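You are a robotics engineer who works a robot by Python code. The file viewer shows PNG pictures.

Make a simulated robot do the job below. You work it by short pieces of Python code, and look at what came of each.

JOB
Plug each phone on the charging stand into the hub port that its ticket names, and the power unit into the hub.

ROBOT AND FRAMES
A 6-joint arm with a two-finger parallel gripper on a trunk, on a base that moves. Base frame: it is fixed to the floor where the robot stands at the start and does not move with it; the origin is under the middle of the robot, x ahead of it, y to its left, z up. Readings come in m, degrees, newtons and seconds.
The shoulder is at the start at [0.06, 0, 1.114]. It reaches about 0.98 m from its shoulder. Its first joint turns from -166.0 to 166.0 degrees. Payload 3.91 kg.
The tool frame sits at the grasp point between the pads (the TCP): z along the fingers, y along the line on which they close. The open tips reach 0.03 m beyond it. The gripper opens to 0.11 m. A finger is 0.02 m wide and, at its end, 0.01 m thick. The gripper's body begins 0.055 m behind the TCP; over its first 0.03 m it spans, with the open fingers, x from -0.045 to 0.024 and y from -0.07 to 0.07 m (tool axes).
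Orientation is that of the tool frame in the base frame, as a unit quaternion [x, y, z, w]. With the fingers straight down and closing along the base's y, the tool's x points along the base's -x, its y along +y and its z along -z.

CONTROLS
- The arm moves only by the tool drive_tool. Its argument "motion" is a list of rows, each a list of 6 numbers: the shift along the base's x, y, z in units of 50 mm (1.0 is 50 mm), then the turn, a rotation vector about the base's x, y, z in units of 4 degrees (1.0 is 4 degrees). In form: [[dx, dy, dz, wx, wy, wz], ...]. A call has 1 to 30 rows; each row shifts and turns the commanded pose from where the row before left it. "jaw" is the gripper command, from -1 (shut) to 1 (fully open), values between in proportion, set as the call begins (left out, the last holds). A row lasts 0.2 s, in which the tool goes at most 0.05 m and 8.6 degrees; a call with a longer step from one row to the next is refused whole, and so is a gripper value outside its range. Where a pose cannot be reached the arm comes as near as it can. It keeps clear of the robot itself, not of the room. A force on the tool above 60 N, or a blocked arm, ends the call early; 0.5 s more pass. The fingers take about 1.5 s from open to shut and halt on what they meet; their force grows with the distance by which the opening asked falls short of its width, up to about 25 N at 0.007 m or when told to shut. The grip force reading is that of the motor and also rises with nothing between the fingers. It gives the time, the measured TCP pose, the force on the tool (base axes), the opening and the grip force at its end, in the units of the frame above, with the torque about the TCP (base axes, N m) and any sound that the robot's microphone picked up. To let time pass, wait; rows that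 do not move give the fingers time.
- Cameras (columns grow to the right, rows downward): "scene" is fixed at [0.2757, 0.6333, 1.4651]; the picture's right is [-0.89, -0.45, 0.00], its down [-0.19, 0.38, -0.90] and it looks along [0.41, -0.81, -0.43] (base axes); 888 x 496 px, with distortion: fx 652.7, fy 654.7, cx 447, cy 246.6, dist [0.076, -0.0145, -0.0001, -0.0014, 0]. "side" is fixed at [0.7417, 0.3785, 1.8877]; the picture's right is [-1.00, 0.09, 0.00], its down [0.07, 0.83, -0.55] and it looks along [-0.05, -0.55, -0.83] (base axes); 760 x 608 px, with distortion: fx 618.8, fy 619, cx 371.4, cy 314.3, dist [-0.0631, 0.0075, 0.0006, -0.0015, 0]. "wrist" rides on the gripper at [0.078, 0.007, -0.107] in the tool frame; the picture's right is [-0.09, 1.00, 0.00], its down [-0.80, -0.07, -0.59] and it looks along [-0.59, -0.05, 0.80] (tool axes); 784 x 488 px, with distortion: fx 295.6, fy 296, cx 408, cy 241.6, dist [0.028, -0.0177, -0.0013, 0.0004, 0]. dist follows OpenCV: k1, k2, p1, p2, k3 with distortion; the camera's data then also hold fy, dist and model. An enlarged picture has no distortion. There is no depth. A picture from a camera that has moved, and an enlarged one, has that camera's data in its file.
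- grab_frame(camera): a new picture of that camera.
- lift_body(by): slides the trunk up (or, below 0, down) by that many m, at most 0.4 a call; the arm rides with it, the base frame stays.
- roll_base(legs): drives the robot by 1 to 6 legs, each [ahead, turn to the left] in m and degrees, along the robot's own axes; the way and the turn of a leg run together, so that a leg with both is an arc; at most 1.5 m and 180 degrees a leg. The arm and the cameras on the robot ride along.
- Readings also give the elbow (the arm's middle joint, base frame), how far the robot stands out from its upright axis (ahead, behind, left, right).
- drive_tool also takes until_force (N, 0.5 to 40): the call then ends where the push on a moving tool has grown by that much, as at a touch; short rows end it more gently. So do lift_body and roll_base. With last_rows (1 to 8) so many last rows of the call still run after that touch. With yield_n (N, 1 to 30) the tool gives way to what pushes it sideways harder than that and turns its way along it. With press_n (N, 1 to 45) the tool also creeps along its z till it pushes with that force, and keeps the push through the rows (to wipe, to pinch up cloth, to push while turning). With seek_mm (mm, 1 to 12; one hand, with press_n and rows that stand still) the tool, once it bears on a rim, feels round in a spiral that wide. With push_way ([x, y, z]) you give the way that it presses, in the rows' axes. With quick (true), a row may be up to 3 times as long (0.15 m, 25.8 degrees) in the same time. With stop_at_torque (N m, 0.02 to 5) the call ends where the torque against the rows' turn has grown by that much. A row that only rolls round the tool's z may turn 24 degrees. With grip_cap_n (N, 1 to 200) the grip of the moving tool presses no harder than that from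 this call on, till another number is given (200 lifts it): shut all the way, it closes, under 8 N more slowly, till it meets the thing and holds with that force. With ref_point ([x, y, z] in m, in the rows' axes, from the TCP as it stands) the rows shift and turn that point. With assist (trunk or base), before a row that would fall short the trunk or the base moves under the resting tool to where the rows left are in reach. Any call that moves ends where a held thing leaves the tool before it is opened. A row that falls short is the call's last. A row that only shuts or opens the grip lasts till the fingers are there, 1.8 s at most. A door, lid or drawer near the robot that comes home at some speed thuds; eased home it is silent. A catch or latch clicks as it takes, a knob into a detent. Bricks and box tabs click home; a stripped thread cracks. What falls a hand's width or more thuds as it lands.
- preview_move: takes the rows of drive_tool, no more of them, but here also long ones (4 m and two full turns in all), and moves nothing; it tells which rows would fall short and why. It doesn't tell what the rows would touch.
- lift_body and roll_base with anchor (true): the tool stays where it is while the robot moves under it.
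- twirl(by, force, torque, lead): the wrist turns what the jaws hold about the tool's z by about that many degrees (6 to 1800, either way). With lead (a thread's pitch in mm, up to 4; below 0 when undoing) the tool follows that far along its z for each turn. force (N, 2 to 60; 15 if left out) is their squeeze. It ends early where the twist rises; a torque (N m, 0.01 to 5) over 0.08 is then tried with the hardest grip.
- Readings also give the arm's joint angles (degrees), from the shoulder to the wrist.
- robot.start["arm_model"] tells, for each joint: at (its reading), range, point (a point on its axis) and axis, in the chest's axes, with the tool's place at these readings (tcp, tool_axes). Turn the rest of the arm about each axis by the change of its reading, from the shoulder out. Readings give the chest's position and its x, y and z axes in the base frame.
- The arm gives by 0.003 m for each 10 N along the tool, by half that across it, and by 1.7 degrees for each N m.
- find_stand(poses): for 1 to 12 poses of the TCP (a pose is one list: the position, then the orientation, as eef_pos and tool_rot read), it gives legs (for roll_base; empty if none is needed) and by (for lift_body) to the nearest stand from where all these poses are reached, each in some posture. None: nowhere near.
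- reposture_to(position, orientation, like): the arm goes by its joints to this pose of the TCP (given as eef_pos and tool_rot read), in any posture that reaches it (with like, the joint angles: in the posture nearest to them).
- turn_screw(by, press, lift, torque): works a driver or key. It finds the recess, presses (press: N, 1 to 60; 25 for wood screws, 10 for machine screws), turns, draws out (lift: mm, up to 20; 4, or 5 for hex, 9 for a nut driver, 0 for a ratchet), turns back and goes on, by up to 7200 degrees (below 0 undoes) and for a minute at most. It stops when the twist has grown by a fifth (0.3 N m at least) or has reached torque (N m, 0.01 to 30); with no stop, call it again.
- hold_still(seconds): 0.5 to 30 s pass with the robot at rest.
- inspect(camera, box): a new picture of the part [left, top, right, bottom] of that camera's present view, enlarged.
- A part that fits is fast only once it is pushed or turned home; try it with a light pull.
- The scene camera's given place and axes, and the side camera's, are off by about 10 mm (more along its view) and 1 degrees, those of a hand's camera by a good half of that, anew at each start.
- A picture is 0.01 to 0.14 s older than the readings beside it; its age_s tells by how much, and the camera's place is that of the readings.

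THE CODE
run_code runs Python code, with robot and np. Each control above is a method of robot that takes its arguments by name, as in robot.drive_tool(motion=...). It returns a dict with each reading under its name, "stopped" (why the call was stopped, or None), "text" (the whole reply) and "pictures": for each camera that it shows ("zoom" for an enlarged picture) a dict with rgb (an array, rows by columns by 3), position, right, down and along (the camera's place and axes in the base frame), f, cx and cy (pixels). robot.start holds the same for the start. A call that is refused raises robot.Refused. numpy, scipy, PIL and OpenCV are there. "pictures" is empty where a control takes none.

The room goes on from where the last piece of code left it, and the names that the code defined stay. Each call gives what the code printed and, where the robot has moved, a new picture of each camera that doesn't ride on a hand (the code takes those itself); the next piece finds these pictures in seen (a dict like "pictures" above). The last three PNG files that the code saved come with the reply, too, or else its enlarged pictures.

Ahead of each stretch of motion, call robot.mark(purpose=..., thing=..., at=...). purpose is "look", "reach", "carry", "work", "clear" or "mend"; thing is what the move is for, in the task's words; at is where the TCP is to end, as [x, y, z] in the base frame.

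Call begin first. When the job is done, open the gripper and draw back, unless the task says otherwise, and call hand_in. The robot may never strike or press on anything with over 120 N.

Request:
begin()

```text
The code runs in /workdir/runs/start0.
time: 0.0
eef_pos: [0.2147, -0.4116, 1.1882]
tool_rot: [0.0, 1.0, 0.0, 0.0]
contact_force: [-0.4, 0.0, -1.2]
torque: [-0.01, 0.02, 0.02]
finger_gap: 0.1097
grip_force: 0.1
joint angles: [69.5, 6.8, 0.0, 106.8, 0.0, 66.3, -69.5]
elbow: [0.0906, -0.0814, 1.503]
trunk travel left (down, up): [-0.539, 0.071]
robot x, y, heading: [0.0028, 0.0, 0.1]
stands out: [0.264, 0.26, 0.263, 0.481]
chest position: [-0.0009, -0.0, 1.1135]
chest axes: [[1.0, 0.0001, 0.0], [-0.0001, 1.0, 0.0], [0.0, 0.0, 1.0]]
at 0 s; pictures: scene, side
```

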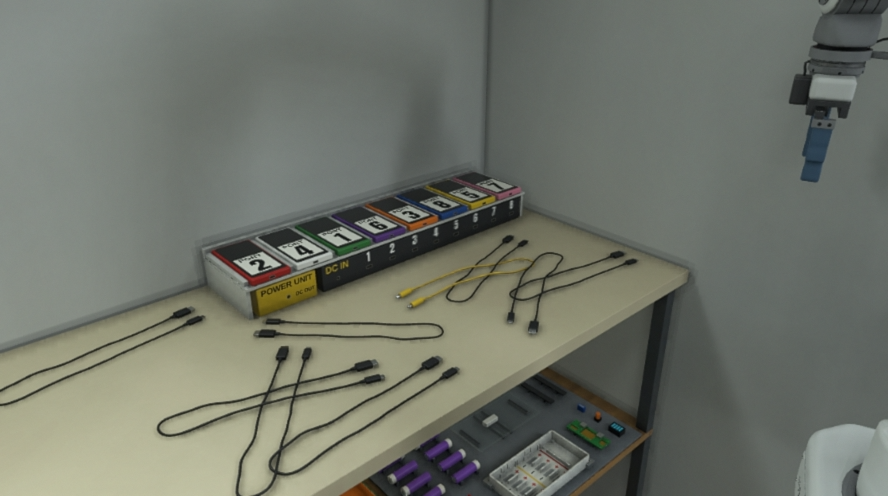

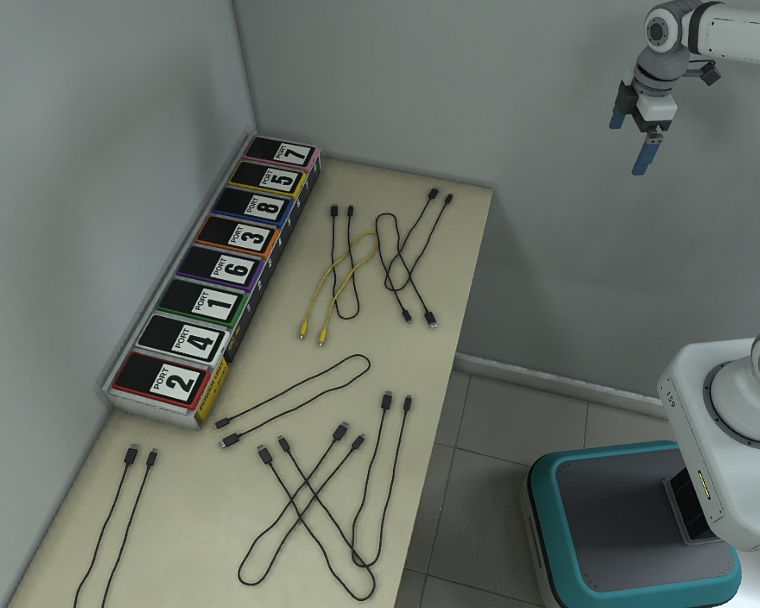

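```python
import numpy as np, cv2, json
from PIL import Image
print(robot.start.keys())
print(robot.start['text'])
print(robot.start['arm_model'])
for k,v in robot.start['pictures'].items():
    print(k,{a:(b if a!='rgb' else b.shape) for a,b in v.items()})
r=robot.inspect(camera='scene',box=[190,200,400,330])
print(r['text'])
print({a:(b if a!='rgb' else b.shape) for a,b in r['pictures']['zoom'].items()})
r=robot.inspect(camera='scene',box=[350,160,560,290])
r=robot.grab_frame(camera='wrist')
print({a:(b if a!='rgb' else b.shape) for a,b in r['pictures']['wrist'].items()})
```

```text
dict_keys(['stopped', 'text', 'time', 'eef_pos', 'tool_rot', 'contact_force', 'torque', 'finger_gap', 'grip_force', 'joint angles', 'elbow', 'trunk travel left (down, up)', 'robot x, y, heading', 'stands out', 'chest position', 'chest axes', 'pictures', 'arm_model'])
time: 0.0
eef_pos: [0.2147, -0.4116, 1.1882]
tool_rot: [0.0, 1.0, 0.0, 0.0]
contact_force: [-0.4, 0.0, -1.2]
torque: [-0.01, 0.02, 0.02]
finger_gap: 0.1097
grip_force: 0.1
joint angles: [69.5, 6.8, 0.0, 106.8, 0.0, 66.3, -69.5]
elbow: [0.0906, -0.0814, 1.503]
trunk travel left (down, up): [-0.539, 0.071]
robot x, y, heading: [0.0028, 0.0, 0.1]
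stands out: [0.264, 0.26, 0.263, 0.481]
chest position: [-0.0009, -0.0, 1.1135]
chest axes: [[1.0, 0.0001, 0.0], [-0.0001, 1.0, 0.0], [0.0, 0.0, 1.0]]
{'at': [69.46, 6.82, 0.0, 106.84, 0.0, 66.33, -69.46], 'range': [[-164.0, 164.0], [-84.0, 118.0], [0.0, 0.0], [2.0, 147.0], [-164.0, 164.0], [-115.0, 115.0], [-172.0, 172.0]], 'point': [[0.06, 0.0, -0.1598], [0.06, 0.0, 0.0002], [0.065, -0.0133, 0.1193], [0.0898, -0.0796, 0.3928], [0.1332, -0.1954, 0.3799], [0.214, -0.4112, 0.2789], [0.214, -0.4112, 0.2089]], 'axis': [[0.0, 0.0, -1.0], [0.9364, 0.3508, 0.0], [0.0, 0.0, 0.0], [0.9364, 0.3508, 0.0], [0.3213, -0.8577, -0.4014], [0.9364, 0.3508, -0.0001], [0.0, -0.0001, -1.0]], 'slides': [False, False, False, False, False, False, False], 'tcp': [0.214, -0.4112, 0.0739], 'tool_axes': [[-1.0, 0.0, 0.0], [0.0, 1.0, -0.0001], [0.0, -0.0001, -1.0]]}
scene {'position': array([0.2757, 0.6333, 1.4651]), 'right': array([-0.8934, -0.4492,  0.    ]), 'down': array([-0.1913,  0.3804, -0.9048]), 'along': array([ 0.4065, -0.8084, -0.4258]), 'f': 652.7, 'cx': 447.0, 'cy': 246.6, 'fy': 654.7, 'dist': array([ 0.076 , -0.0145, -0.0001, -0.0014,  0.    ]), 'model': 'radial', 'age_s': 0.028, 'rgb': (496, 888, 3)}
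wrist {'position': array([ 0.1368, -0.4034,  1.2942]), 'right': array([ 8.830e-02,  9.961e-01, -8.000e-04]), 'down': array([ 0.8008, -0.0705,  0.5948]), 'along': array([ 0.5924, -0.0531, -0.8039]), 'f': 295.6, 'cx': 408.0, 'cy': 241.6, 'fy': 296.0, 'dist': array([ 0.028 , -0.0177, -0.0013,  0.0004,  0.    ]), 'model': 'radial', 'age_s': 0.035, 'rgb': (488, 784, 3)}
side {'position': array([0.7417, 0.3785, 1.8877]), 'right': array([-0.996 ,  0.0891,  0.    ]), 'down': array([ 0.0743,  0.8303, -0.5523]), 'along': array([-0.0492, -0.5501, -0.8336]), 'f': 618.8, 'cx': 371.4, 'cy': 314.3, 'fy': 619.0, 'dist': array([-0.0631,  0.0075,  0.0006, -0.0015,  0.    ]), 'model': 'radial', 'age_s': 0.04, 'rgb': (608, 760, 3)}
3.85 times; it has an f, cx and cy of its own
{'position': array([0.2757, 0.6333, 1.4651]), 'right': array([-0.8934, -0.4492,  0.    ]), 'down': array([-0.1913,  0.3804, -0.9048]), 'along': array([ 0.4065, -0.8084, -0.4258]), 'f': 2513.6, 'cx': 1022.7, 'cy': 178.6, 'age_s': 0.028, 'rgb': (498, 888, 3)}
{'position': array([ 0.1368, -0.4034,  1.2942]), 'right': array([ 8.830e-02,  9.961e-01, -8.000e-04]), 'down': array([ 0.8008, -0.0705,  0.5948]), 'along': array([ 0.5924, -0.0531, -0.8039]), 'f': 295.6, 'cx': 408.0, 'cy': 241.6, 'fy': 296.0, 'dist': array([ 0.028 , -0.0177, -0.0013,  0.0004,  0.    ]), 'model': 'radial', 'age_s': 0.035, 'rgb': (488, 784, 3)}
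at 0 s; pictures: 002_zoom.png, 003_zoom.png
```

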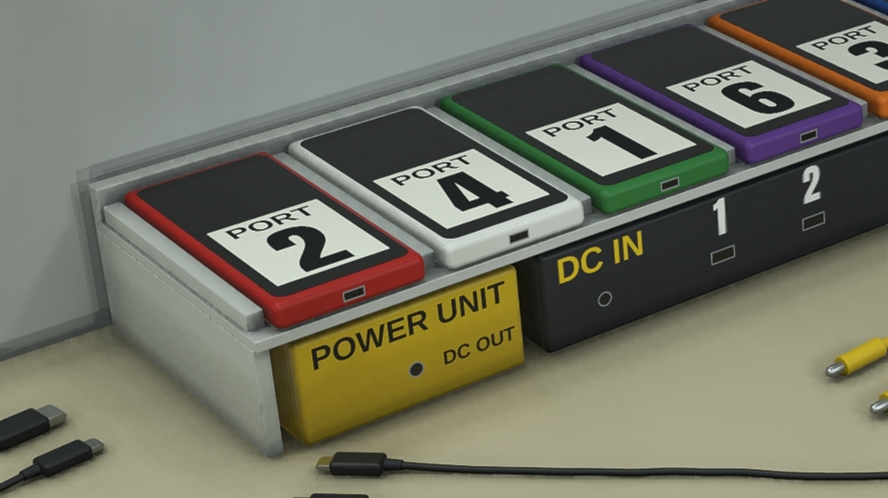

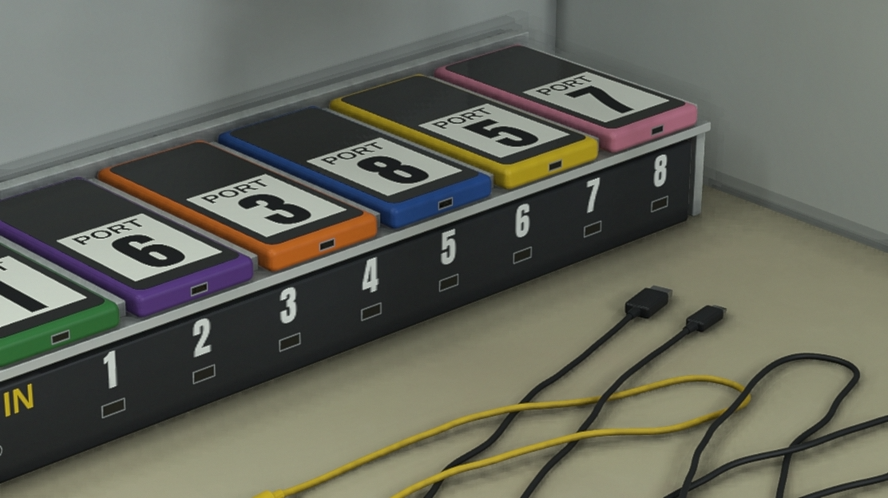

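```python
import os
print(os.listdir('.'))
def save(p,name,scale=1):
    im=Image.fromarray(p['rgb'] if isinstance(p,dict) else p)
    if scale!=1: im=im.resize((int(im.width*scale),int(im.height*scale)),Image.LANCZOS)
    im.save(name)
Z={}
def zoom(cam,box,name=None):
    r=robot.inspect(camera=cam,box=box)
    p=r['pictures']['zoom']
    if name: Z[name]=p
    return p
a=zoom('side',[280,170,480,360],'s1')
b=zoom('side',[190,340,430,520],'s2')
c=zoom('side',[0,400,260,608],'s3')
```

```text
['now.json', '.link', '.new', '.mark', '.shown', 'printed.txt', 'pics']
at 0 s; pictures: 005_zoom.png, 006_zoom.png, 007_zoom.png
```

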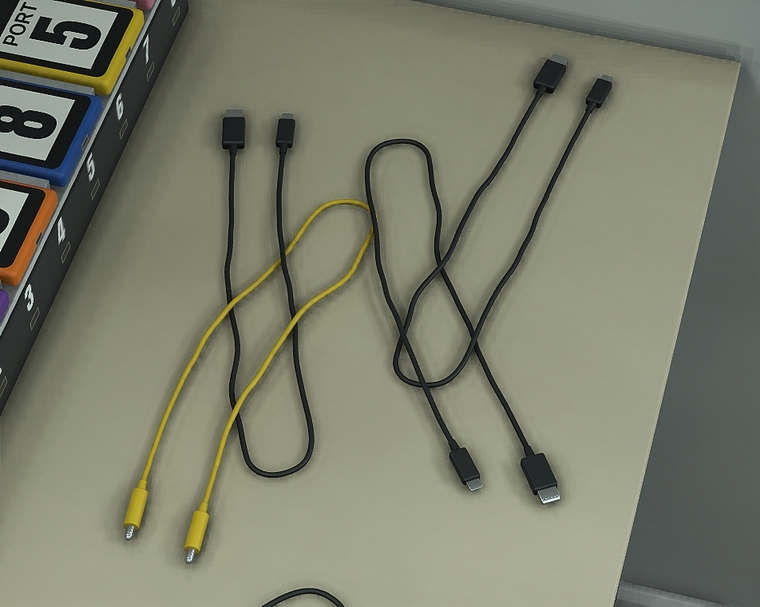

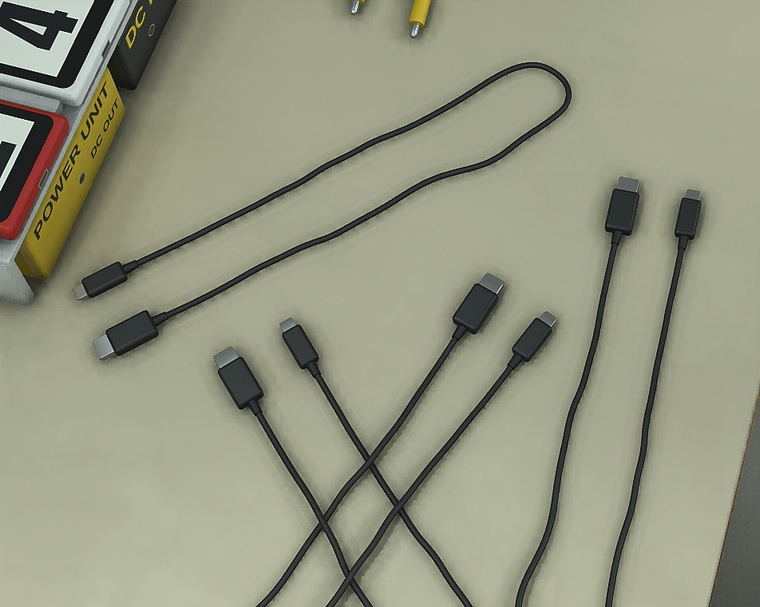

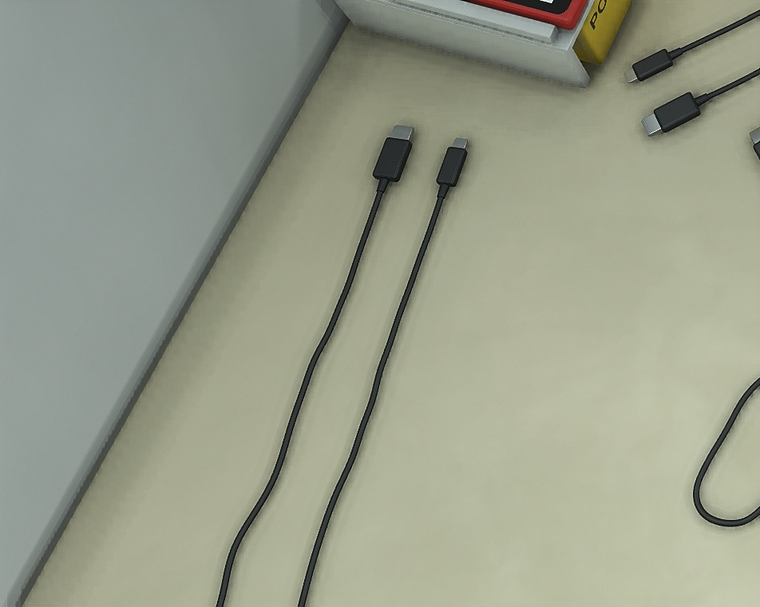

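```python
a=zoom('scene',[480,290,560,340],'c1')
b=zoom('scene',[320,240,420,300],'c2')
c=zoom('side',[390,290,450,340],'c3')
```

```text
at 0 s; pictures: 008_zoom.png, 009_zoom.png, 010_zoom.png
```

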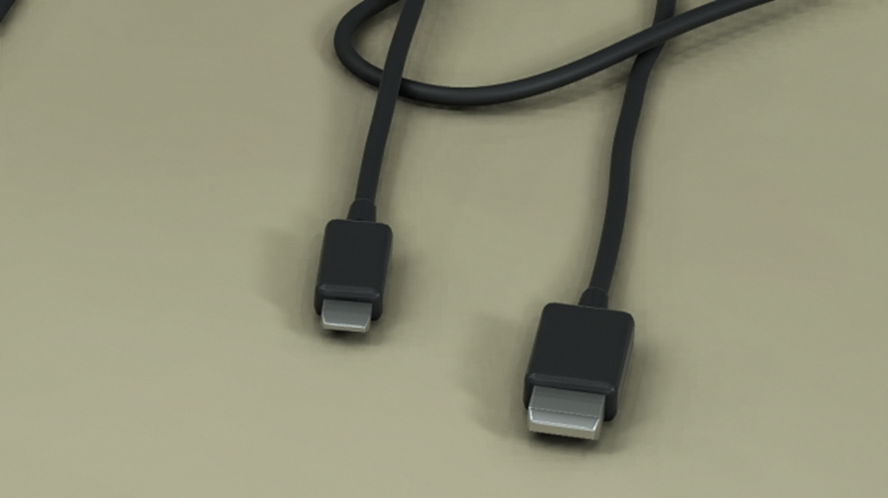

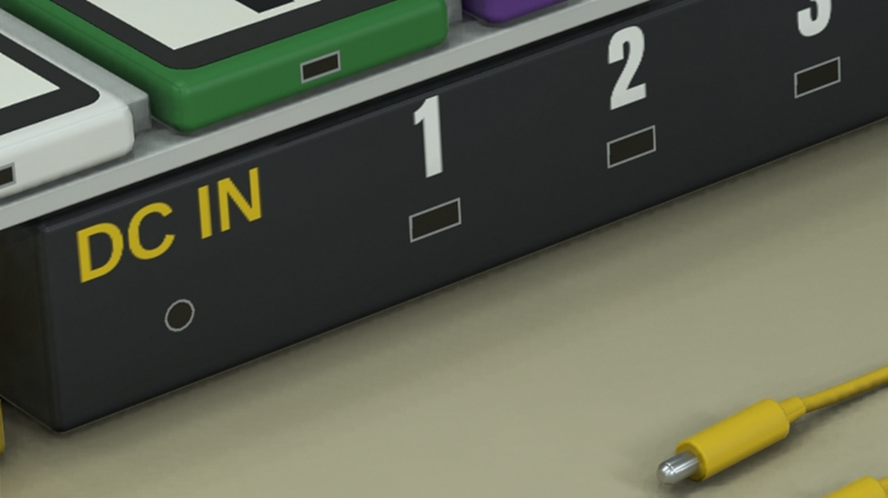

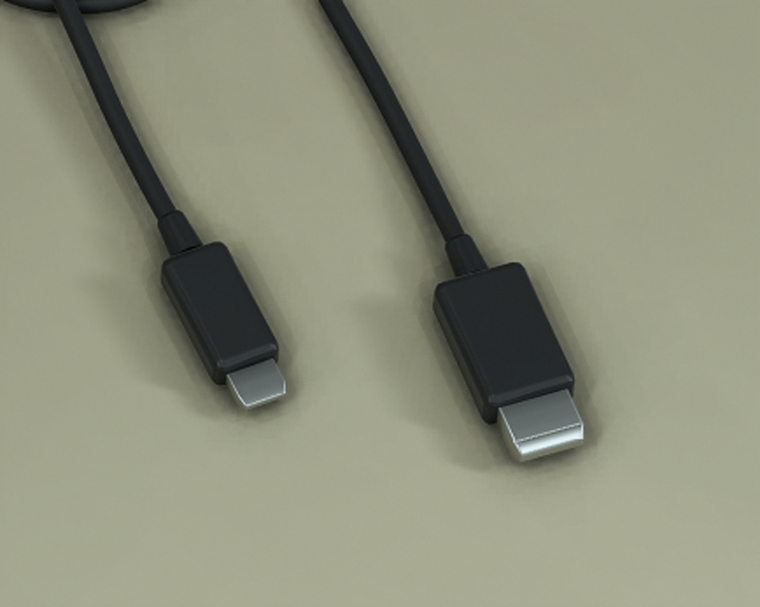

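```python
from scipy.spatial.transform import Rotation as Rot
from scipy.optimize import least_squares
np.set_printoptions(precision=4,suppress=True,linewidth=160)
def camR(p): 
    M=np.array([p['right'],p['down'],p['along']],float).T
    U,S,Vt=np.linalg.svd(M); return U@Vt
def norm_xy(p,uv):
    uv=np.atleast_2d(np.array(uv,float))
    K=np.array([[p['f'],0,p['cx']],[0,p.get('fy',p['f']),p['cy']],[0,0,1]])
    if 'dist' in p:
        return cv2.undistortPointsIter(uv.reshape(-1,1,2),K,np.array(p['dist']),None,None,(3,50,1e-10)).reshape(-1,2)
    return (uv-[p['cx'],p['cy']])/[p['f'],p.get('fy',p['f'])]
def ray(p,uv):
    n=norm_xy(p,uv)[0]; d=camR(p)@np.array([n[0],n[1],1]); return np.array(p['position'],float),d/np.linalg.norm(d)
def proj(p,X):
    X=np.atleast_2d(X); c=(X-p['position'])@camR(p)
    K=np.array([[p['f'],0,p['cx']],[0,p.get('fy',p['f']),p['cy']],[0,0,1]])
    uv,_=cv2.projectPoints(c.reshape(-1,1,3),np.zeros(3),np.zeros(3),K,np.array(p.get('dist',np.zeros(5)),float))
    return uv.reshape(-1,2)
def tri(obs):
    A=np.zeros((3,3));b=np.zeros(3);rs=[ray(p,uv) for p,uv in obs]
    for o,d in rs:
        M=np.eye(3)-np.outer(d,d);A+=M;b+=M@o
    X=np.linalg.solve(A,b)
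    return X,[np.linalg.norm(np.cross(X-o,d)) for o,d in rs]
def onz(p,uv,z):
    o,d=ray(p,uv); return o+d*(z-o[2])/d[2]
SC=robot.start['pictures']['scene'];SD=robot.start['pictures']['side']
pts={'tabcorner':((690,270),(493,189)),'dcout':((288,296),(216,396)),'red':((281,276),(204,397)),'pink':((505,193),(314,158)),
'y1':((396,297),(301,338)),'y2':((409,308),(321,345)),'A':((532,334),(434,326)),'C':((510,323),(409,323)),'A2':((255,334),(220,445)),'A3':((194,309),(135,446)),'A4':((443,358),(388,391))}
for k,(a,b) in pts.items():
    print(k,*tri([(SC,a),(SD,b)]))
save(robot.grab_frame(camera='wrist')['pictures']['wrist'],'w.png')
```

```text
tabcorner [ 0.369  -0.6174  0.8669] [np.float64(0.0029500631441276956), np.float64(0.002950063144127717)]
dcout [ 0.9695 -0.1268  0.9032] [np.float64(0.0035280520006410886), np.float64(0.0035280520006414147)]
red [ 0.9755 -0.1115  0.945 ] [np.float64(0.010931314992144158), np.float64(0.010931314992144043)]
pink [ 0.7768 -0.6584  0.9502] [np.float64(0.002613877794507694), np.float64(0.002613877794507628)]
y1 [ 0.8204 -0.2445  0.8805] [np.float64(0.0003117794032880429), np.float64(0.00031177940328822387)]
y2 [ 0.7836 -0.2277  0.8764] [np.float64(8.888449059291953e-05), np.float64(8.888449059297678e-05)]
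A [ 0.5631 -0.2535  0.8718] [np.float64(0.000431545048290611), np.float64(0.00043154504829052493)]
C [ 0.6092 -0.2663  0.8719] [np.float64(0.001579707826940206), np.float64(0.0015797078269403147)]
A2 [ 0.9663 -0.0418  0.8778] [np.float64(9.353744859609965e-05), np.float64(9.353744859616835e-05)]
A3 [ 1.1122 -0.0525  0.8803] [np.float64(0.0017125643436993912), np.float64(0.0017125643436994031)]
A4 [ 0.6652 -0.124   0.8715] [np.float64(0.0017944834068759374), np.float64(0.0017944834068759727)]
at 0 s; pictures: w.png
```

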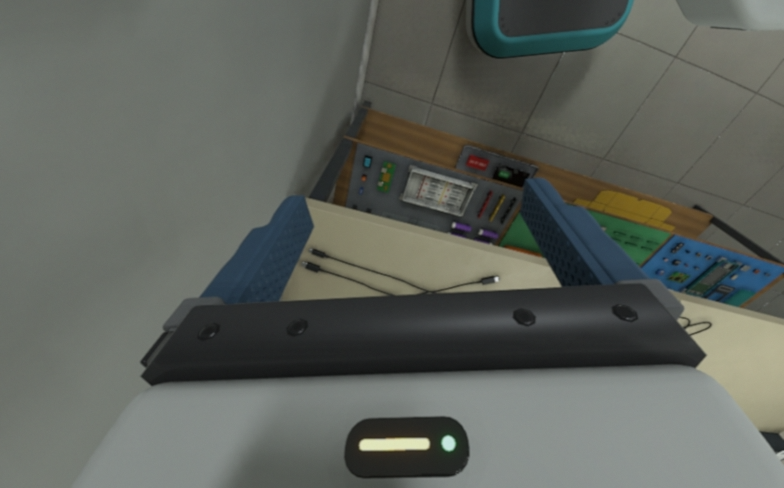

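```python
def mosaic(cam,box,mag=5):
    base=SC if cam=='scene' else SD
    H,W=base['rgb'].shape[:2]
    w,h=W/mag,H/mag
    out=[]
    xs=np.arange(box[0],box[2],w*0.88); ys=np.arange(box[1],box[3],h*0.88)
    for y in ys:
        for x in xs:
            x0=min(x,W-w);y0=min(y,H-h)
            out.append(zoom(cam,[int(x0),int(y0),int(x0+w),int(y0+h)]))
    return out
MS=mosaic('side',[40,120,500,600],4)
MC=mosaic('scene',[0,150,700,490],4)
print(len(MS),len(MC))
th=np.radians(-20)
U=np.array([np.cos(th),np.sin(th),0]);V=np.array([-np.sin(th),np.cos(th),0]);EZ=np.array([0,0,1.])
def ortho(ps,z,ur=(0.52,1.16),vr=(-0.5,0.66),res=0.001,grid=0.05):
    us=np.arange(ur[1],ur[0],-res);vs=np.arange(vr[1],vr[0],-res)
    uu,vv=np.meshgrid(us,vs,indexing='ij')
    P=uu[...,None]*U+vv[...,None]*V+z*EZ
    out=np.zeros(uu.shape+(3,),np.uint8)
    for p in ps:
        c=(P-p['position'])@camR(p)
        x=c[...,0]/c[...,2];y=c[...,1]/c[...,2]
        ok=c[...,2]>0
        if 'dist' in p:
            k=p['dist'];r2=x*x+y*y;s=1+k[0]*r2+k[1]*r2*r2; ok&=r2<2.6
            x,y=x*s+2*k[2]*x*y+k[3]*(r2+2*x*x),y*s+k[2]*(r2+2*y*y)+2*k[3]*x*y
        mx=(x*p['f']+p['cx']).astype(np.float32);my=(y*p.get('fy',p['f'])+p['cy']).astype(np.float32)
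        H,W=p['rgb'].shape[:2]
        ok&=(mx>1)&(mx<W-2)&(my>1)&(my<H-2)
        im=cv2.remap(p['rgb'],mx,my,cv2.INTER_LINEAR)
        out[ok]=im[ok]
    if grid:
        for u in np.arange(np.ceil(ur[0]/grid)*grid,ur[1],grid):
            r=int(round((ur[1]-u)/res)); cv2.line(out,(0,r),(12,r),(255,0,0),1); cv2.putText(out,'%.2f'%u,(14,r+4),0,0.4,(255,0,0),1)
            for v in np.arange(np.ceil(vr[0]/grid)*grid,vr[1],grid):
                cv2.circle(out,(int(round((vr[1]-v)/res)),r),1,(255,0,0),-1)
        for v in np.arange(np.ceil(vr[0]/grid)*grid,vr[1],grid):
            c=int(round((vr[1]-v)/res)); cv2.line(out,(c,0),(c,12),(255,0,0),1); cv2.putText(out,'%.2f'%v,(c-16,24),0,0.4,(255,0,0),1)
    return out
save(ortho([SC,SD]+MS,0.875,res=0.0008),'o1.png')
save(ortho([SC]+MC,0.875,res=0.0008),'o2.png')
```

```text
12 16
at 0 s; pictures: o1.png, o2.png
```

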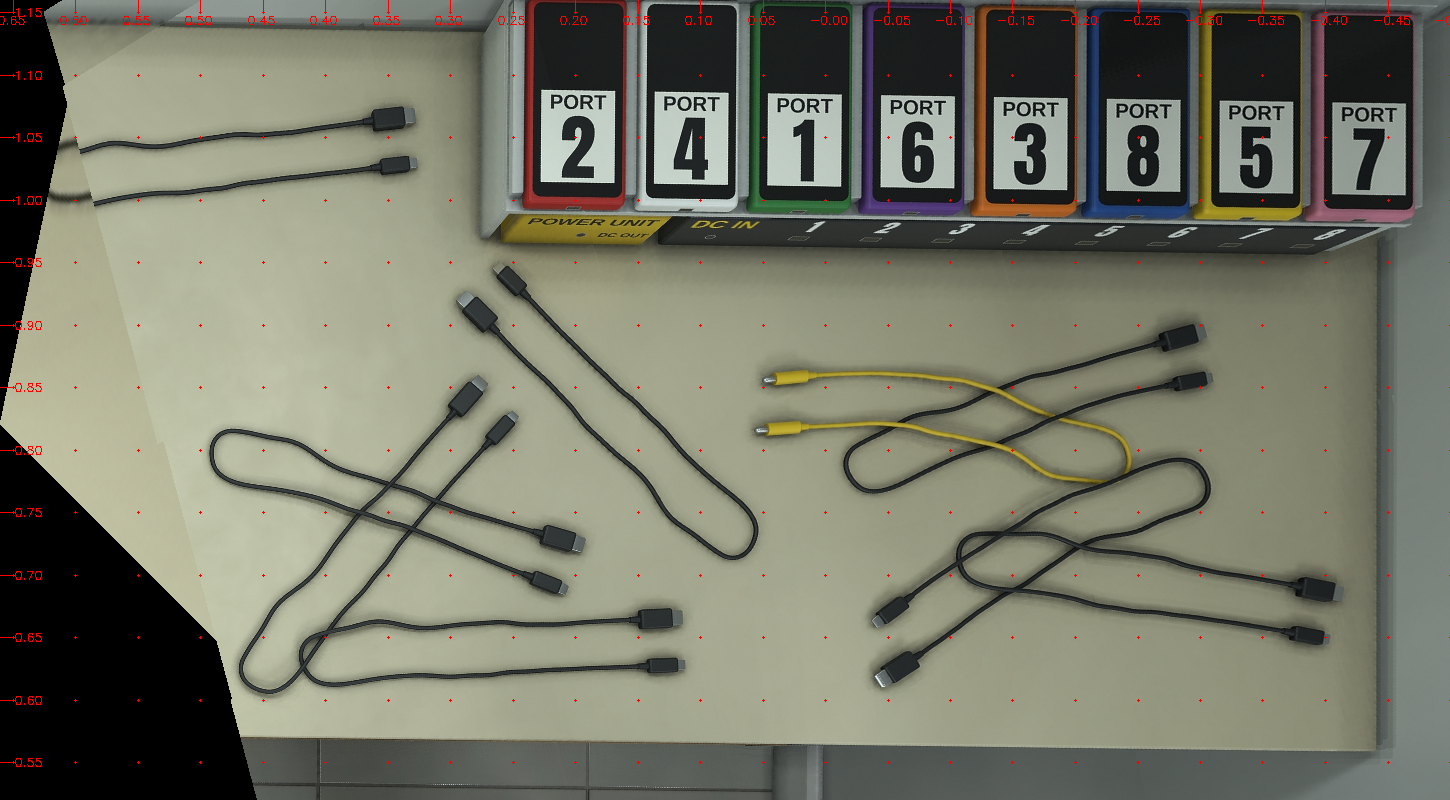

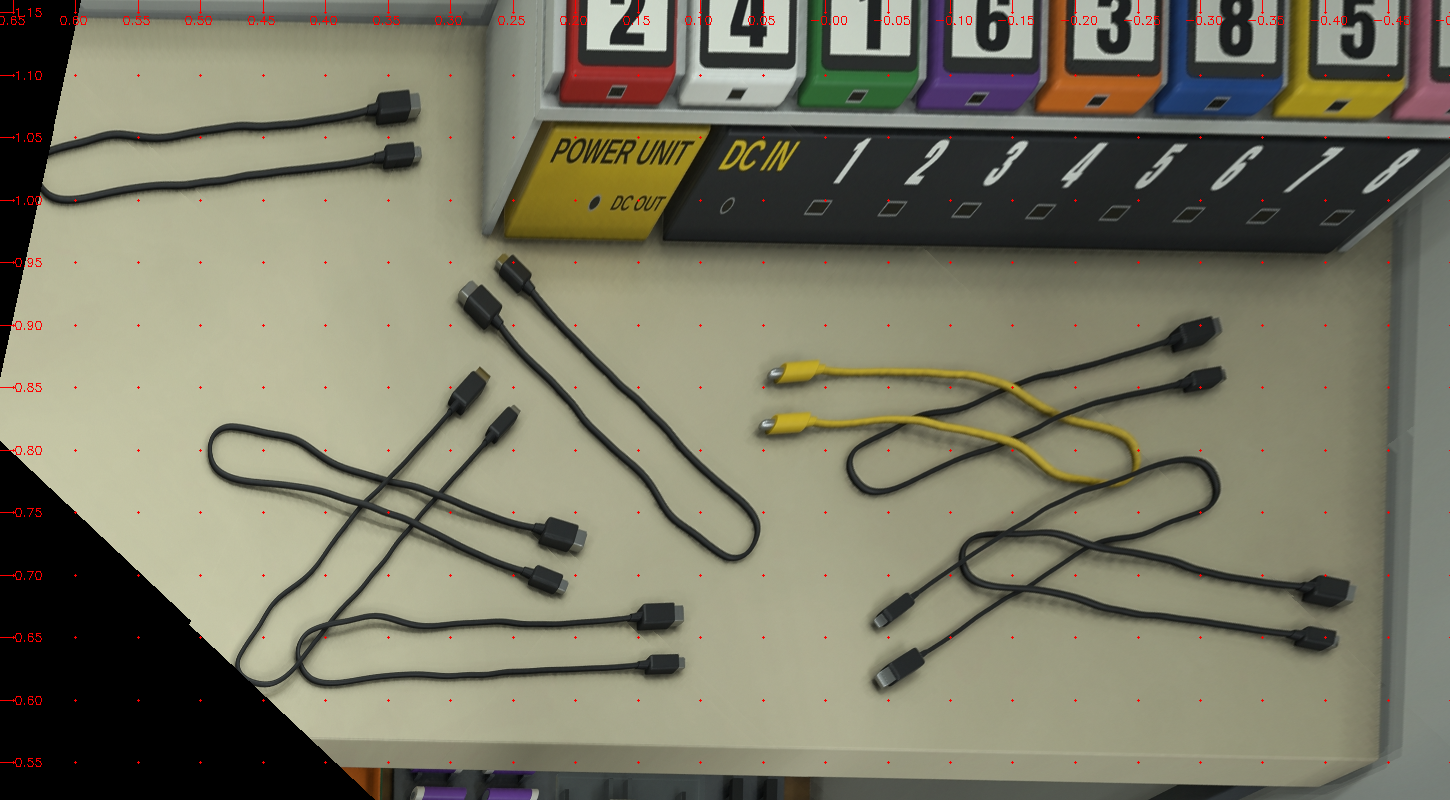

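```python
g1=zoom('scene',[740,40,888,200],'g1')
g2=zoom('side',[580,50,730,190],'g2')
g3=zoom('wrist',[130,150,420,400],'g3')
```

```text
at 0 s; pictures: 040_zoom.png, 041_zoom.png, 042_zoom.png
```

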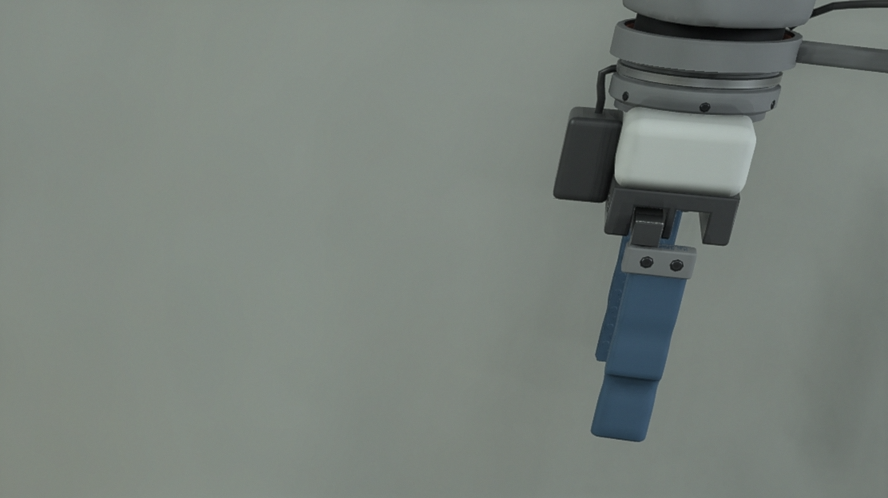

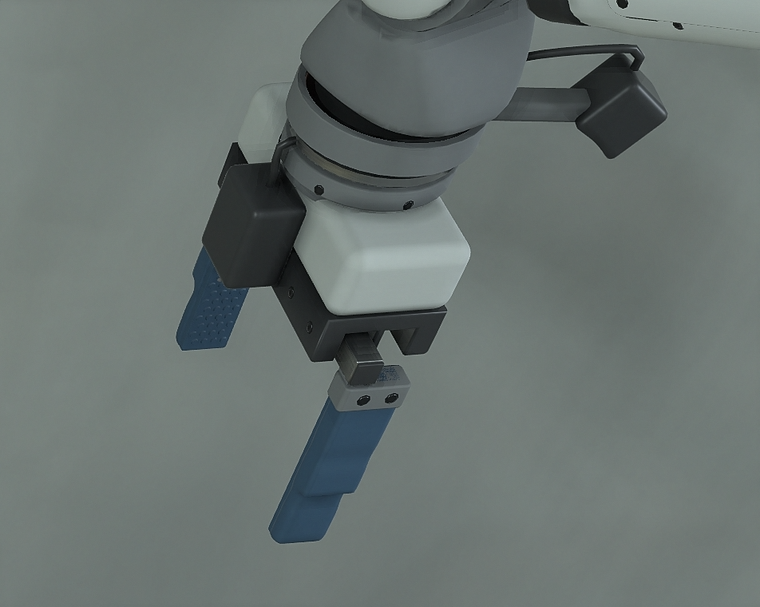

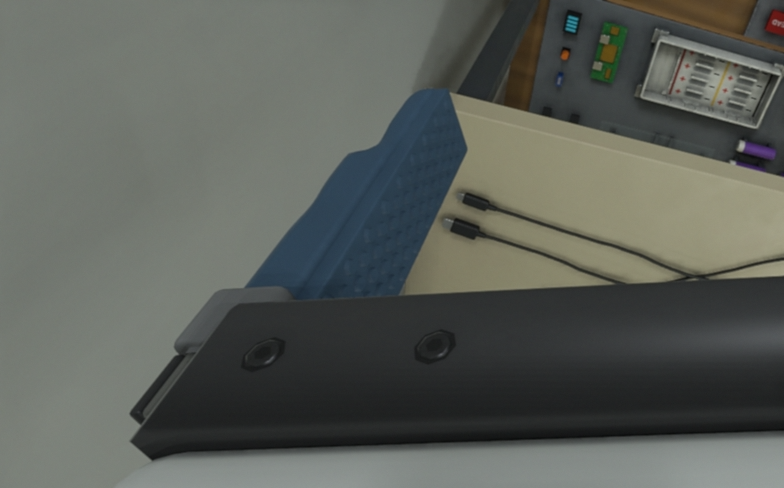

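```python
def zoom_at(cam,X,mag=6,name=None,base=None):
    if base is None: base={'scene':SC,'side':SD}[cam]
    H,W=base['rgb'].shape[:2]
    u,v=proj(base,np.array(X))[0]
    w,h=W/mag,H/mag
    x0=np.clip(u-w/2,0,W-w);y0=np.clip(v-h/2,0,H-h)
    return zoom(cam,[int(round(x0)),int(round(y0)),int(round(x0+w)),int(round(y0+h))],name)
def uvz(u,v,z): return u*U+v*V+z*EZ
def touv(X): 
    X=np.asarray(X); return np.stack([X@U,X@V,X@EZ],-1)
# front-face rectification
def face(ps,u0,vr=(-0.48,0.30),zr=(0.85,0.98),res=0.0005,dth=-2.0):
    t=th+np.radians(dth);U2=np.array([np.cos(t),np.sin(t),0]);V2=np.array([-np.sin(t),np.cos(t),0])
    zs=np.arange(zr[1],zr[0],-res);vs=np.arange(vr[1],vr[0],-res)
    zz,vv=np.meshgrid(zs,vs,indexing='ij')
    P=u0*U+vv[...,None]*V2+zz[...,None]*EZ
    return warp(ps,P)
def warp(ps,P):
    out=np.zeros(P.shape[:2]+(3,),np.uint8)
    for p in ps:
        c=(P-p['position'])@camR(p)
        x=c[...,0]/c[...,2];y=c[...,1]/c[...,2]
        ok=c[...,2]>0
        if 'dist' in p:
            k=p['dist'];r2=x*x+y*y;s=1+k[0]*r2+k[1]*r2*r2; ok&=r2<2.6
            x,y=x*s+2*k[2]*x*y+k[3]*(r2+2*x*x),y*s+k[2]*(r2+2*y*y)+2*k[3]*x*y
        mx=(x*p['f']+p['cx']).astype(np.float32);my=(y*p.get('fy',p['f'])+p['cy']).astype(np.float32)
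        H,W=p['rgb'].shape[:2]
        ok&=(mx>1)&(mx<W-2)&(my>1)&(my<H-2)
        im=cv2.remap(p['rgb'],mx,my,cv2.INTER_LINEAR)
        out[ok]=im[ok]
    return out
FC=[zoom_at('scene',uvz(0.96,v,0.92)) for v in np.arange(-0.4,0.26,0.1)]
FS=[zoom_at('side',uvz(0.96,v,0.92)) for v in np.arange(-0.4,0.26,0.1)]
save(np.vstack([face([SC]+FC,0.963),face([SD]+FS,0.963)]),'f1.png')
```

```text
at 0 s; pictures: f1.png
```

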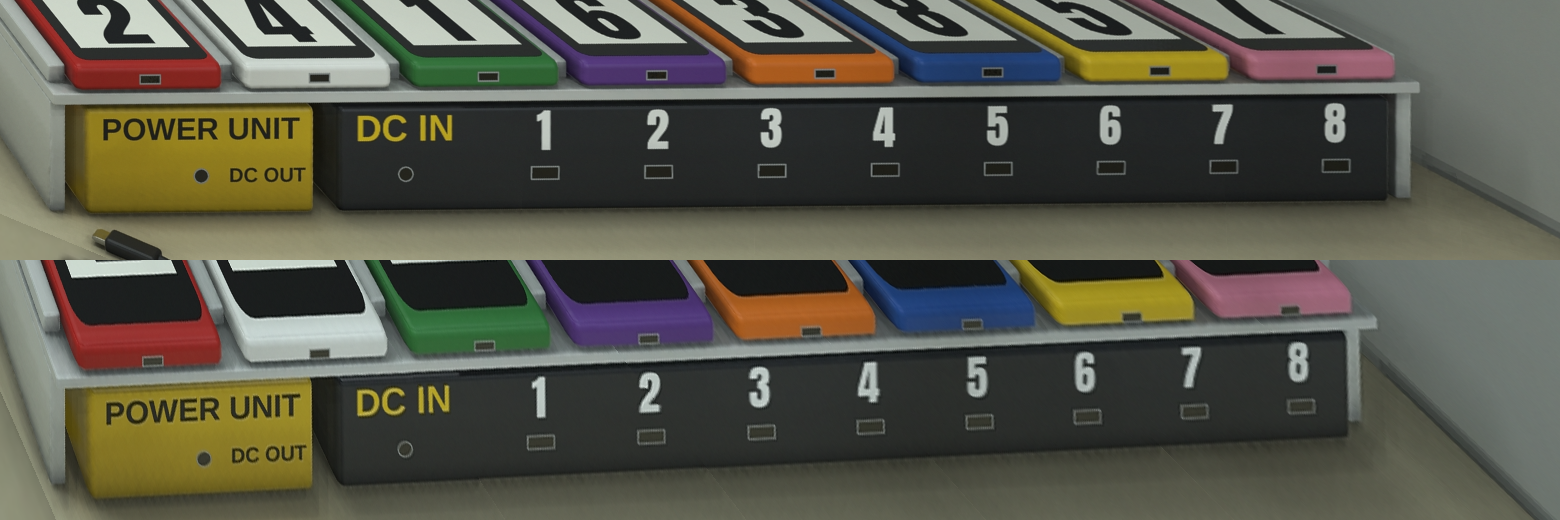

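```python
def face_pt(col,row,u0=0.963,vr=(-0.48,0.30),zr=(0.85,0.98),res=0.0005,dth=-2.0):
    t=th+np.radians(dth);V2=np.array([-np.sin(t),np.cos(t),0])
    return u0*U+(vr[1]-col*res)*V2+(zr[1]-row*res)*EZ
names=['red','white','green','purple','orange','blue','yellow','pink','dcout','dcin']+['p%d'%i for i in range(1,9)]
sc=[(150,79),(319,78),(488,76.5),(657,75),(825,73.5),(992,72.5),(1160,71),(1326,69.5),(201.5,176),(405.5,174),(545,173),(658.5,172),(772,171),(885,170),(998,169),(1111,168),(1224,167),(1336,166)]
sd=[(152.5,361),(319,353.5),(484.5,346),(648,339),(811,331.5),(972,324.5),(1132,317),(1289,310),(204,459),(405,449),(541,442),(651,437),(762,432),(870.5,427),(979.5,422),(1087,417),(1194.5,412),(1301,406.5)]
OBS={}
for n,a,b in zip(names,sc,sd):
    OBS[n]={'scene':proj(SC,face_pt(*a))[0],'side':proj(SD,face_pt(b[0],b[1]-260))[0]}
    X,e=tri([(SC,OBS[n]['scene']),(SD,OBS[n]['side'])]);print(n,touv(X),round(e[0]*1000,1))
a=zoom('side',[360,210,440,300],'x1')
b=zoom('side',[270,470,390,590],'x2')
c=zoom('wrist',[280,0,784,320],'x3')
```

```text
red [0.9645 0.2288 0.944 ] 0.7
white [0.9633 0.1443 0.9435] 1.1
green [0.962  0.0597 0.9433] 1.5
purple [ 0.9605 -0.0247  0.9431] 2.3
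orange [ 0.9592 -0.1094  0.9428] 2.6
blue [ 0.9579 -0.1939  0.9423] 3.0
yellow [ 0.9566 -0.2789  0.9419] 3.5
pink [ 0.9551 -0.3629  0.9417] 4.2
dcout [0.9636 0.2034 0.8959] 0.8
dcin [0.9621 0.1013 0.8956] 1.2
p1 [0.9612 0.0313 0.8951] 1.6
p2 [ 0.9602 -0.0255  0.8949] 2.0
p3 [ 0.9593 -0.0828  0.8947] 2.2
p4 [ 0.9583 -0.1395  0.8945] 2.6
p5 [ 0.9574 -0.1966  0.8943] 2.9
p6 [ 0.9564 -0.2535  0.8941] 3.3
p7 [ 0.9554 -0.3107  0.8939] 3.7
p8 [ 0.9547 -0.3679  0.8935] 3.9
at 0 s; pictures: 057_zoom.png, 058_zoom.png, 059_zoom.png
```

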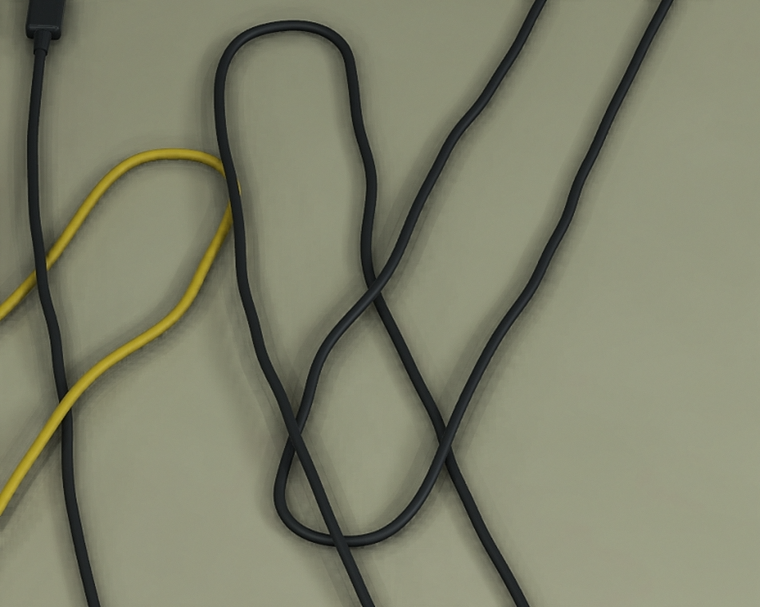

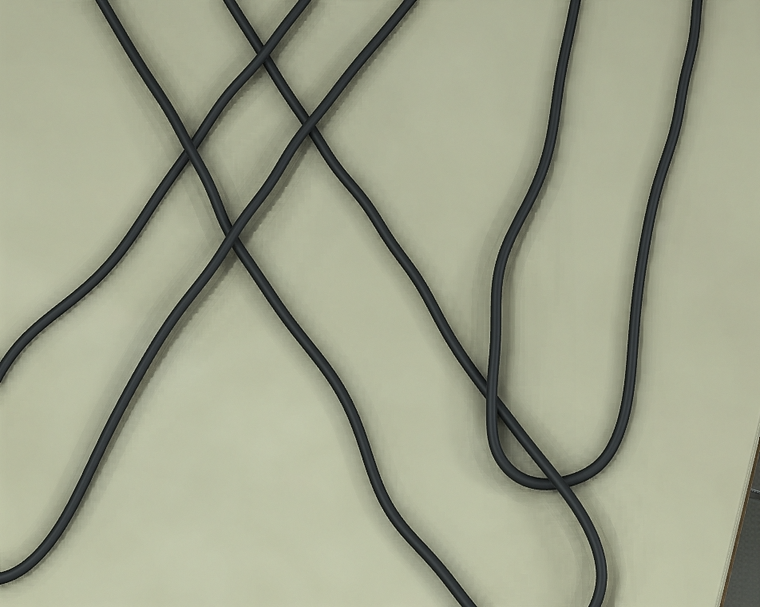

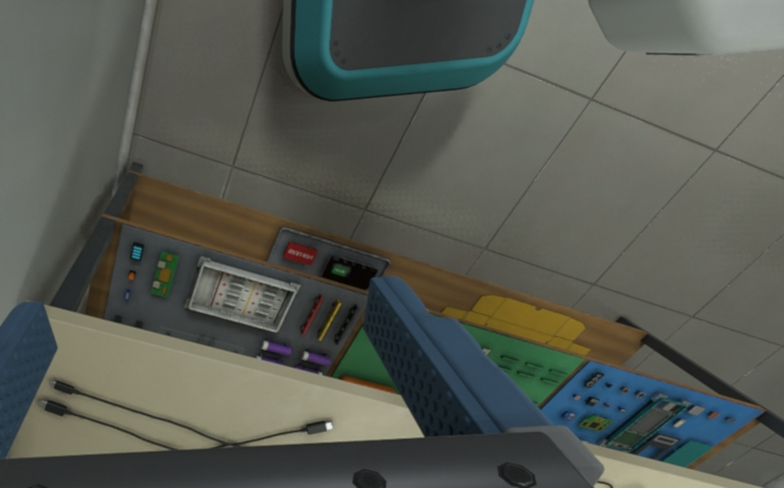

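```python
def ortho_pt(col,row,z=0.875,ur=(0.52,1.16),vr=(-0.5,0.66),res=0.0008): return uvz(ur[1]-row*res,vr[1]-col*res,z)
# boot/cord joints and cord crossings (side map, scene map)
pl={'k1a':((368,122),(368,111)),'k1c':((374,167),(376,158)),'k2a':((499,332),(502,325)),'k2c':((529,296),(533,291)),'k3a':((451,416),(451,413)),'k3c':((487,444),(487,441)),
'k4a':((537,532),(536,529)),'k4c':((526,575),(526,572)),'k5a':((632,620),(633,618)),'k5c':((641,666),(640,665)),'k6a':((1155,344),(1169,340)),'k6c':((1167,385),(1181,383)),
'k7a':((921,654),(925,650)),'k7c':((910,597),(915,594)),'k8a':((1292,586),(1301,587)),'k8c':((1285,631),(1293,635)),'y1':((818,376),(827,370)),'y2':((810,427),(819,422))}
for n,(b,a) in pl.items():
    OBS[n]={'scene':proj(SC,ortho_pt(*a))[0],'side':proj(SD,ortho_pt(*b))[0]}
def to_base(p,base,uv):
    o,d=ray(p,uv); return proj(base,o+d)[0]
OBS['scr1']={'scene':to_base(Z['g1'],SC,(646,262)),'side':to_base(Z['g2'],SD,(363,400))}
OBS['scr2']={'scene':to_base(Z['g1'],SC,(677,265)),'side':to_base(Z['g2'],SD,(391,398))}
OBS['tip']={'scene':to_base(Z['g1'],SC,(618,438)),'side':to_base(Z['g2'],SD,(297,542))}
def adj(p,d):
    q=dict(p);R=Rot.from_rotvec(d[3:6]).as_matrix()@camR(p)
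    q['position']=np.array(p['position'])+d[:3];q['right'],q['down'],q['along']=R.T
    return q
keys=list(OBS)
X0=np.array([tri([(SC,OBS[k]['scene']),(SD,OBS[k]['side'])])[0] for k in keys])
tcp0=np.array(robot.start['eef_pos'])
def res(x):
    c1=adj(SC,x[:6]);c2=adj(SD,x[6:12]);X=x[15:].reshape(-1,3)
    w=np.array([1/0.15 if k in names else 1/0.5 for k in keys])[:,None]
    r=[((proj(c1,X)-[OBS[k]['scene'] for k in keys])*w).ravel(),((proj(c2,X)-[OBS[k]['side'] for k in keys])*w).ravel()]
    r+=[x[:3]/0.01,x[3:6]/0.012,x[6:9]/0.01,x[9:12]/0.012]
    D=dict(zip(keys,X))
    r+=[[(D[k][2]-x[12])/0.0002 for k in names[:8]],[(D[k][2]-x[13])/0.0002 for k in names[9:]],[(D[k][2]-x[14])/0.001 for k in pl]]
    r+=[[((D['scr1'][0]+D['scr2'][0])/2-tcp0[0])/0.001],(D['tip']-tcp0-[0,0.062,-0.03])/[0.001,0.003,0.0015]]
    return np.concatenate(r)
s=least_squares(res,np.r_[np.zeros(12),0.943,0.895,0.875,X0.ravel()])
print(s.cost,s.x[:15]);D=dict(zip(keys,s.x[15:].reshape(-1,3)))
DCAM={'scene':s.x[:6].copy(),'side':s.x[6:12].copy()}
for k in keys: print(k,D[k],touv(D[k]))
```

```text
13.706178312367895 [-0.0034 -0.0038 -0.0036  0.0005  0.0005 -0.0026 -0.0043  0.004   0.0056 -0.0096 -0.0113 -0.0094  0.9281  0.8785  0.8626]
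red [ 0.9943 -0.1375  0.9281] [0.9814 0.2109 0.9281]
white [ 0.9628 -0.2181  0.9281] [0.9794 0.1244 0.9281]
green [ 0.9313 -0.2989  0.9281] [0.9774 0.0377 0.9281]
purple [ 0.8997 -0.3796  0.9281] [ 0.9753 -0.0489  0.9281]
orange [ 0.8682 -0.4605  0.9281] [ 0.9734 -0.1358  0.9281]
blue [ 0.8368 -0.541   0.9281] [ 0.9713 -0.2222  0.9281]
yellow [ 0.8052 -0.6221  0.9281] [ 0.9694 -0.3092  0.9281]
pink [ 0.7738 -0.7023  0.9281] [ 0.9674 -0.3953  0.9281]
dcout [ 0.9847 -0.162   0.8787] [0.9807 0.1846 0.8787]
dcin [ 0.9469 -0.2597  0.8785] [0.9786 0.0798 0.8785]
p1 [ 0.9209 -0.3265  0.8785] [0.977  0.0082 0.8785]
p2 [ 0.8996 -0.3807  0.8785] [ 0.9756 -0.0501  0.8785]
p3 [ 0.8783 -0.4355  0.8785] [ 0.9742 -0.1088  0.8785]
p4 [ 0.8571 -0.4897  0.8785] [ 0.9728 -0.167   0.8785]
p5 [ 0.8358 -0.5442  0.8785] [ 0.9715 -0.2255  0.8785]
p6 [ 0.8145 -0.5985  0.8785] [ 0.9701 -0.2838  0.8785]
p7 [ 0.7932 -0.653   0.8785] [ 0.9687 -0.3424  0.8785]
p8 [ 0.772  -0.7075  0.8785] [ 0.9675 -0.4008  0.8785]
k1a [ 1.1374 -0.0387  0.8626] [1.082  0.3527 0.8626]
k1c [ 1.1003 -0.0311  0.8624] [1.0446 0.3471 0.8624]
k2a [ 0.9373 -0.0794  0.8627] [0.9079 0.2459 0.8627]
k2c [ 0.9559 -0.1134  0.8622] [0.9371 0.2204 0.8622]
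k3a [ 0.8862 -0.0178  0.862 ] [0.8389 0.2864 0.862 ]
k3c [ 0.8545 -0.0372  0.8621] [0.8157 0.2573 0.8621]
k4a [ 0.773  -0.0496  0.8624] [0.7434 0.2177 0.8624]
k4c [ 0.743  -0.0292  0.8626] [0.7082 0.2267 0.8626]
k5a [ 0.678  -0.0976  0.8626] [0.6705 0.1402 0.8626]
k5c [ 0.6405 -0.0906  0.8624] [0.6328 0.1339 0.8624]
k6a [ 0.7394 -0.5819  0.8627] [ 0.8938 -0.294   0.8627]
k6c [ 0.7039 -0.5794  0.8626] [ 0.8596 -0.3037  0.8626]
k7a [ 0.5705 -0.3088  0.8635] [ 0.6417 -0.0951  0.8635]
k7c [ 0.6165 -0.3175  0.8631] [ 0.6879 -0.0875  0.8631]
k8a [ 0.5146 -0.6149  0.8627] [ 0.6939 -0.4018  0.8627]
k8c [ 0.4812 -0.5967  0.8623] [ 0.6563 -0.3961  0.8623]
y1 [ 0.8117 -0.3125  0.863 ] [ 0.8696 -0.0161  0.863 ]
y2 [ 0.7746 -0.2917  0.863 ] [ 0.8276 -0.0092  0.863 ]
scr1 [ 0.2204 -0.3428  1.2371] [ 0.3243 -0.2468  1.2371]
scr2 [ 0.209 -0.343  1.237] [ 0.3137 -0.2508  1.237 ]
tip [ 0.2148 -0.3496  1.1582] [ 0.3214 -0.2551  1.1582]
at 0 s; pictures: none, as the robot has not moved
```

```python
def fix(p,cam): return adj(p,DCAM[cam])
a=zoom('scene',[460,130,610,250],'w1')
b=zoom('side',[230,100,350,196],'w2')
c=zoom('scene',[600,220,748,320],'w3')
```

```text
at 0 s; pictures: 060_zoom.png, 061_zoom.png, 062_zoom.png
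```

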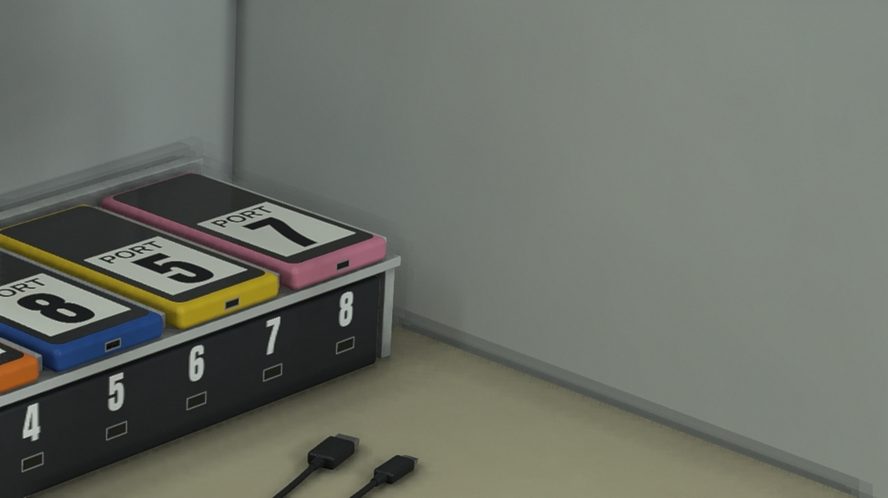

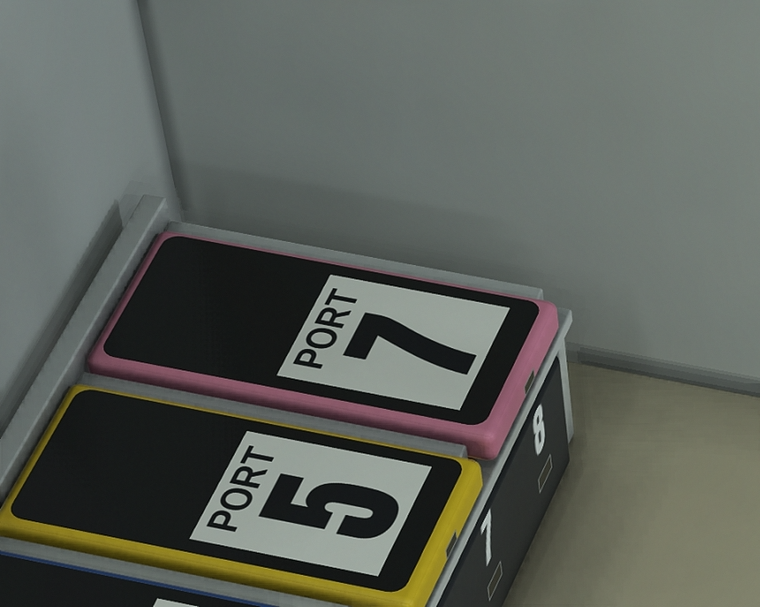

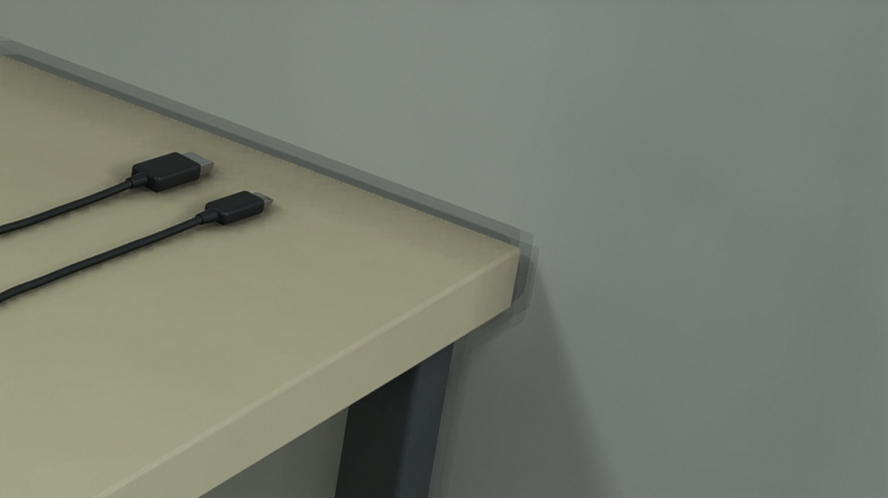

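```python
w1,w2,w3=fix(Z['w1'],'scene'),fix(Z['w2'],'side'),fix(Z['w3'],'scene')
zt=0.8585
print('corner',touv(onz(w3,(520,248),zt)),'right edge',touv(onz(w3,(10,56),zt)),touv(onz(w1,(410,329),zt)),touv(onz(w2,(590,363),zt)),'front',touv(onz(w3,(105,490),zt)))
# room corner: vertical line seen in both
o1,d1=ray(w1,(235,100));o2,d2=ray(w2,(163,115))
t=np.linalg.solve(np.array([d1[:2],-d2[:2]]).T,(o2-o1)[:2]);print('room corner',touv(o1+d1*t[0]))
print('shelf corner',touv(tri([(w1,(401,257)),(w2,(571,311))])[0]))
S1,S2=fix(SC,'scene'),fix(SD,'side')
print('front edge',touv(onz(S2,(393,605),zt)),touv(onz(S2,(455,345),zt)),'back edge',touv(onz(S2,(10,600),zt)),touv(onz(S2,(100,425),zt)))
print('stand left foot',touv(onz(S2,(199,429),zt)))
```

```text
corner [ 0.5576 -0.4717  0.8585] right edge [ 0.8116 -0.4802  0.8585] [ 0.9899 -0.4851  0.8585] [ 0.9766 -0.4842  0.8585] front [ 0.5655 -0.1939  0.8585]
room corner [ 1.1461 -0.496   0.9611]
shelf corner [ 0.9671 -0.445   0.92  ]
front edge [0.5802 0.4554 0.8585] [ 0.571  -0.0311  0.8585] back edge [1.1682 0.6053 0.8585] [1.169  0.294  0.8585]
stand left foot [0.9881 0.2553 0.8585]
at 0 s; pictures: none, as the robot has not moved
```

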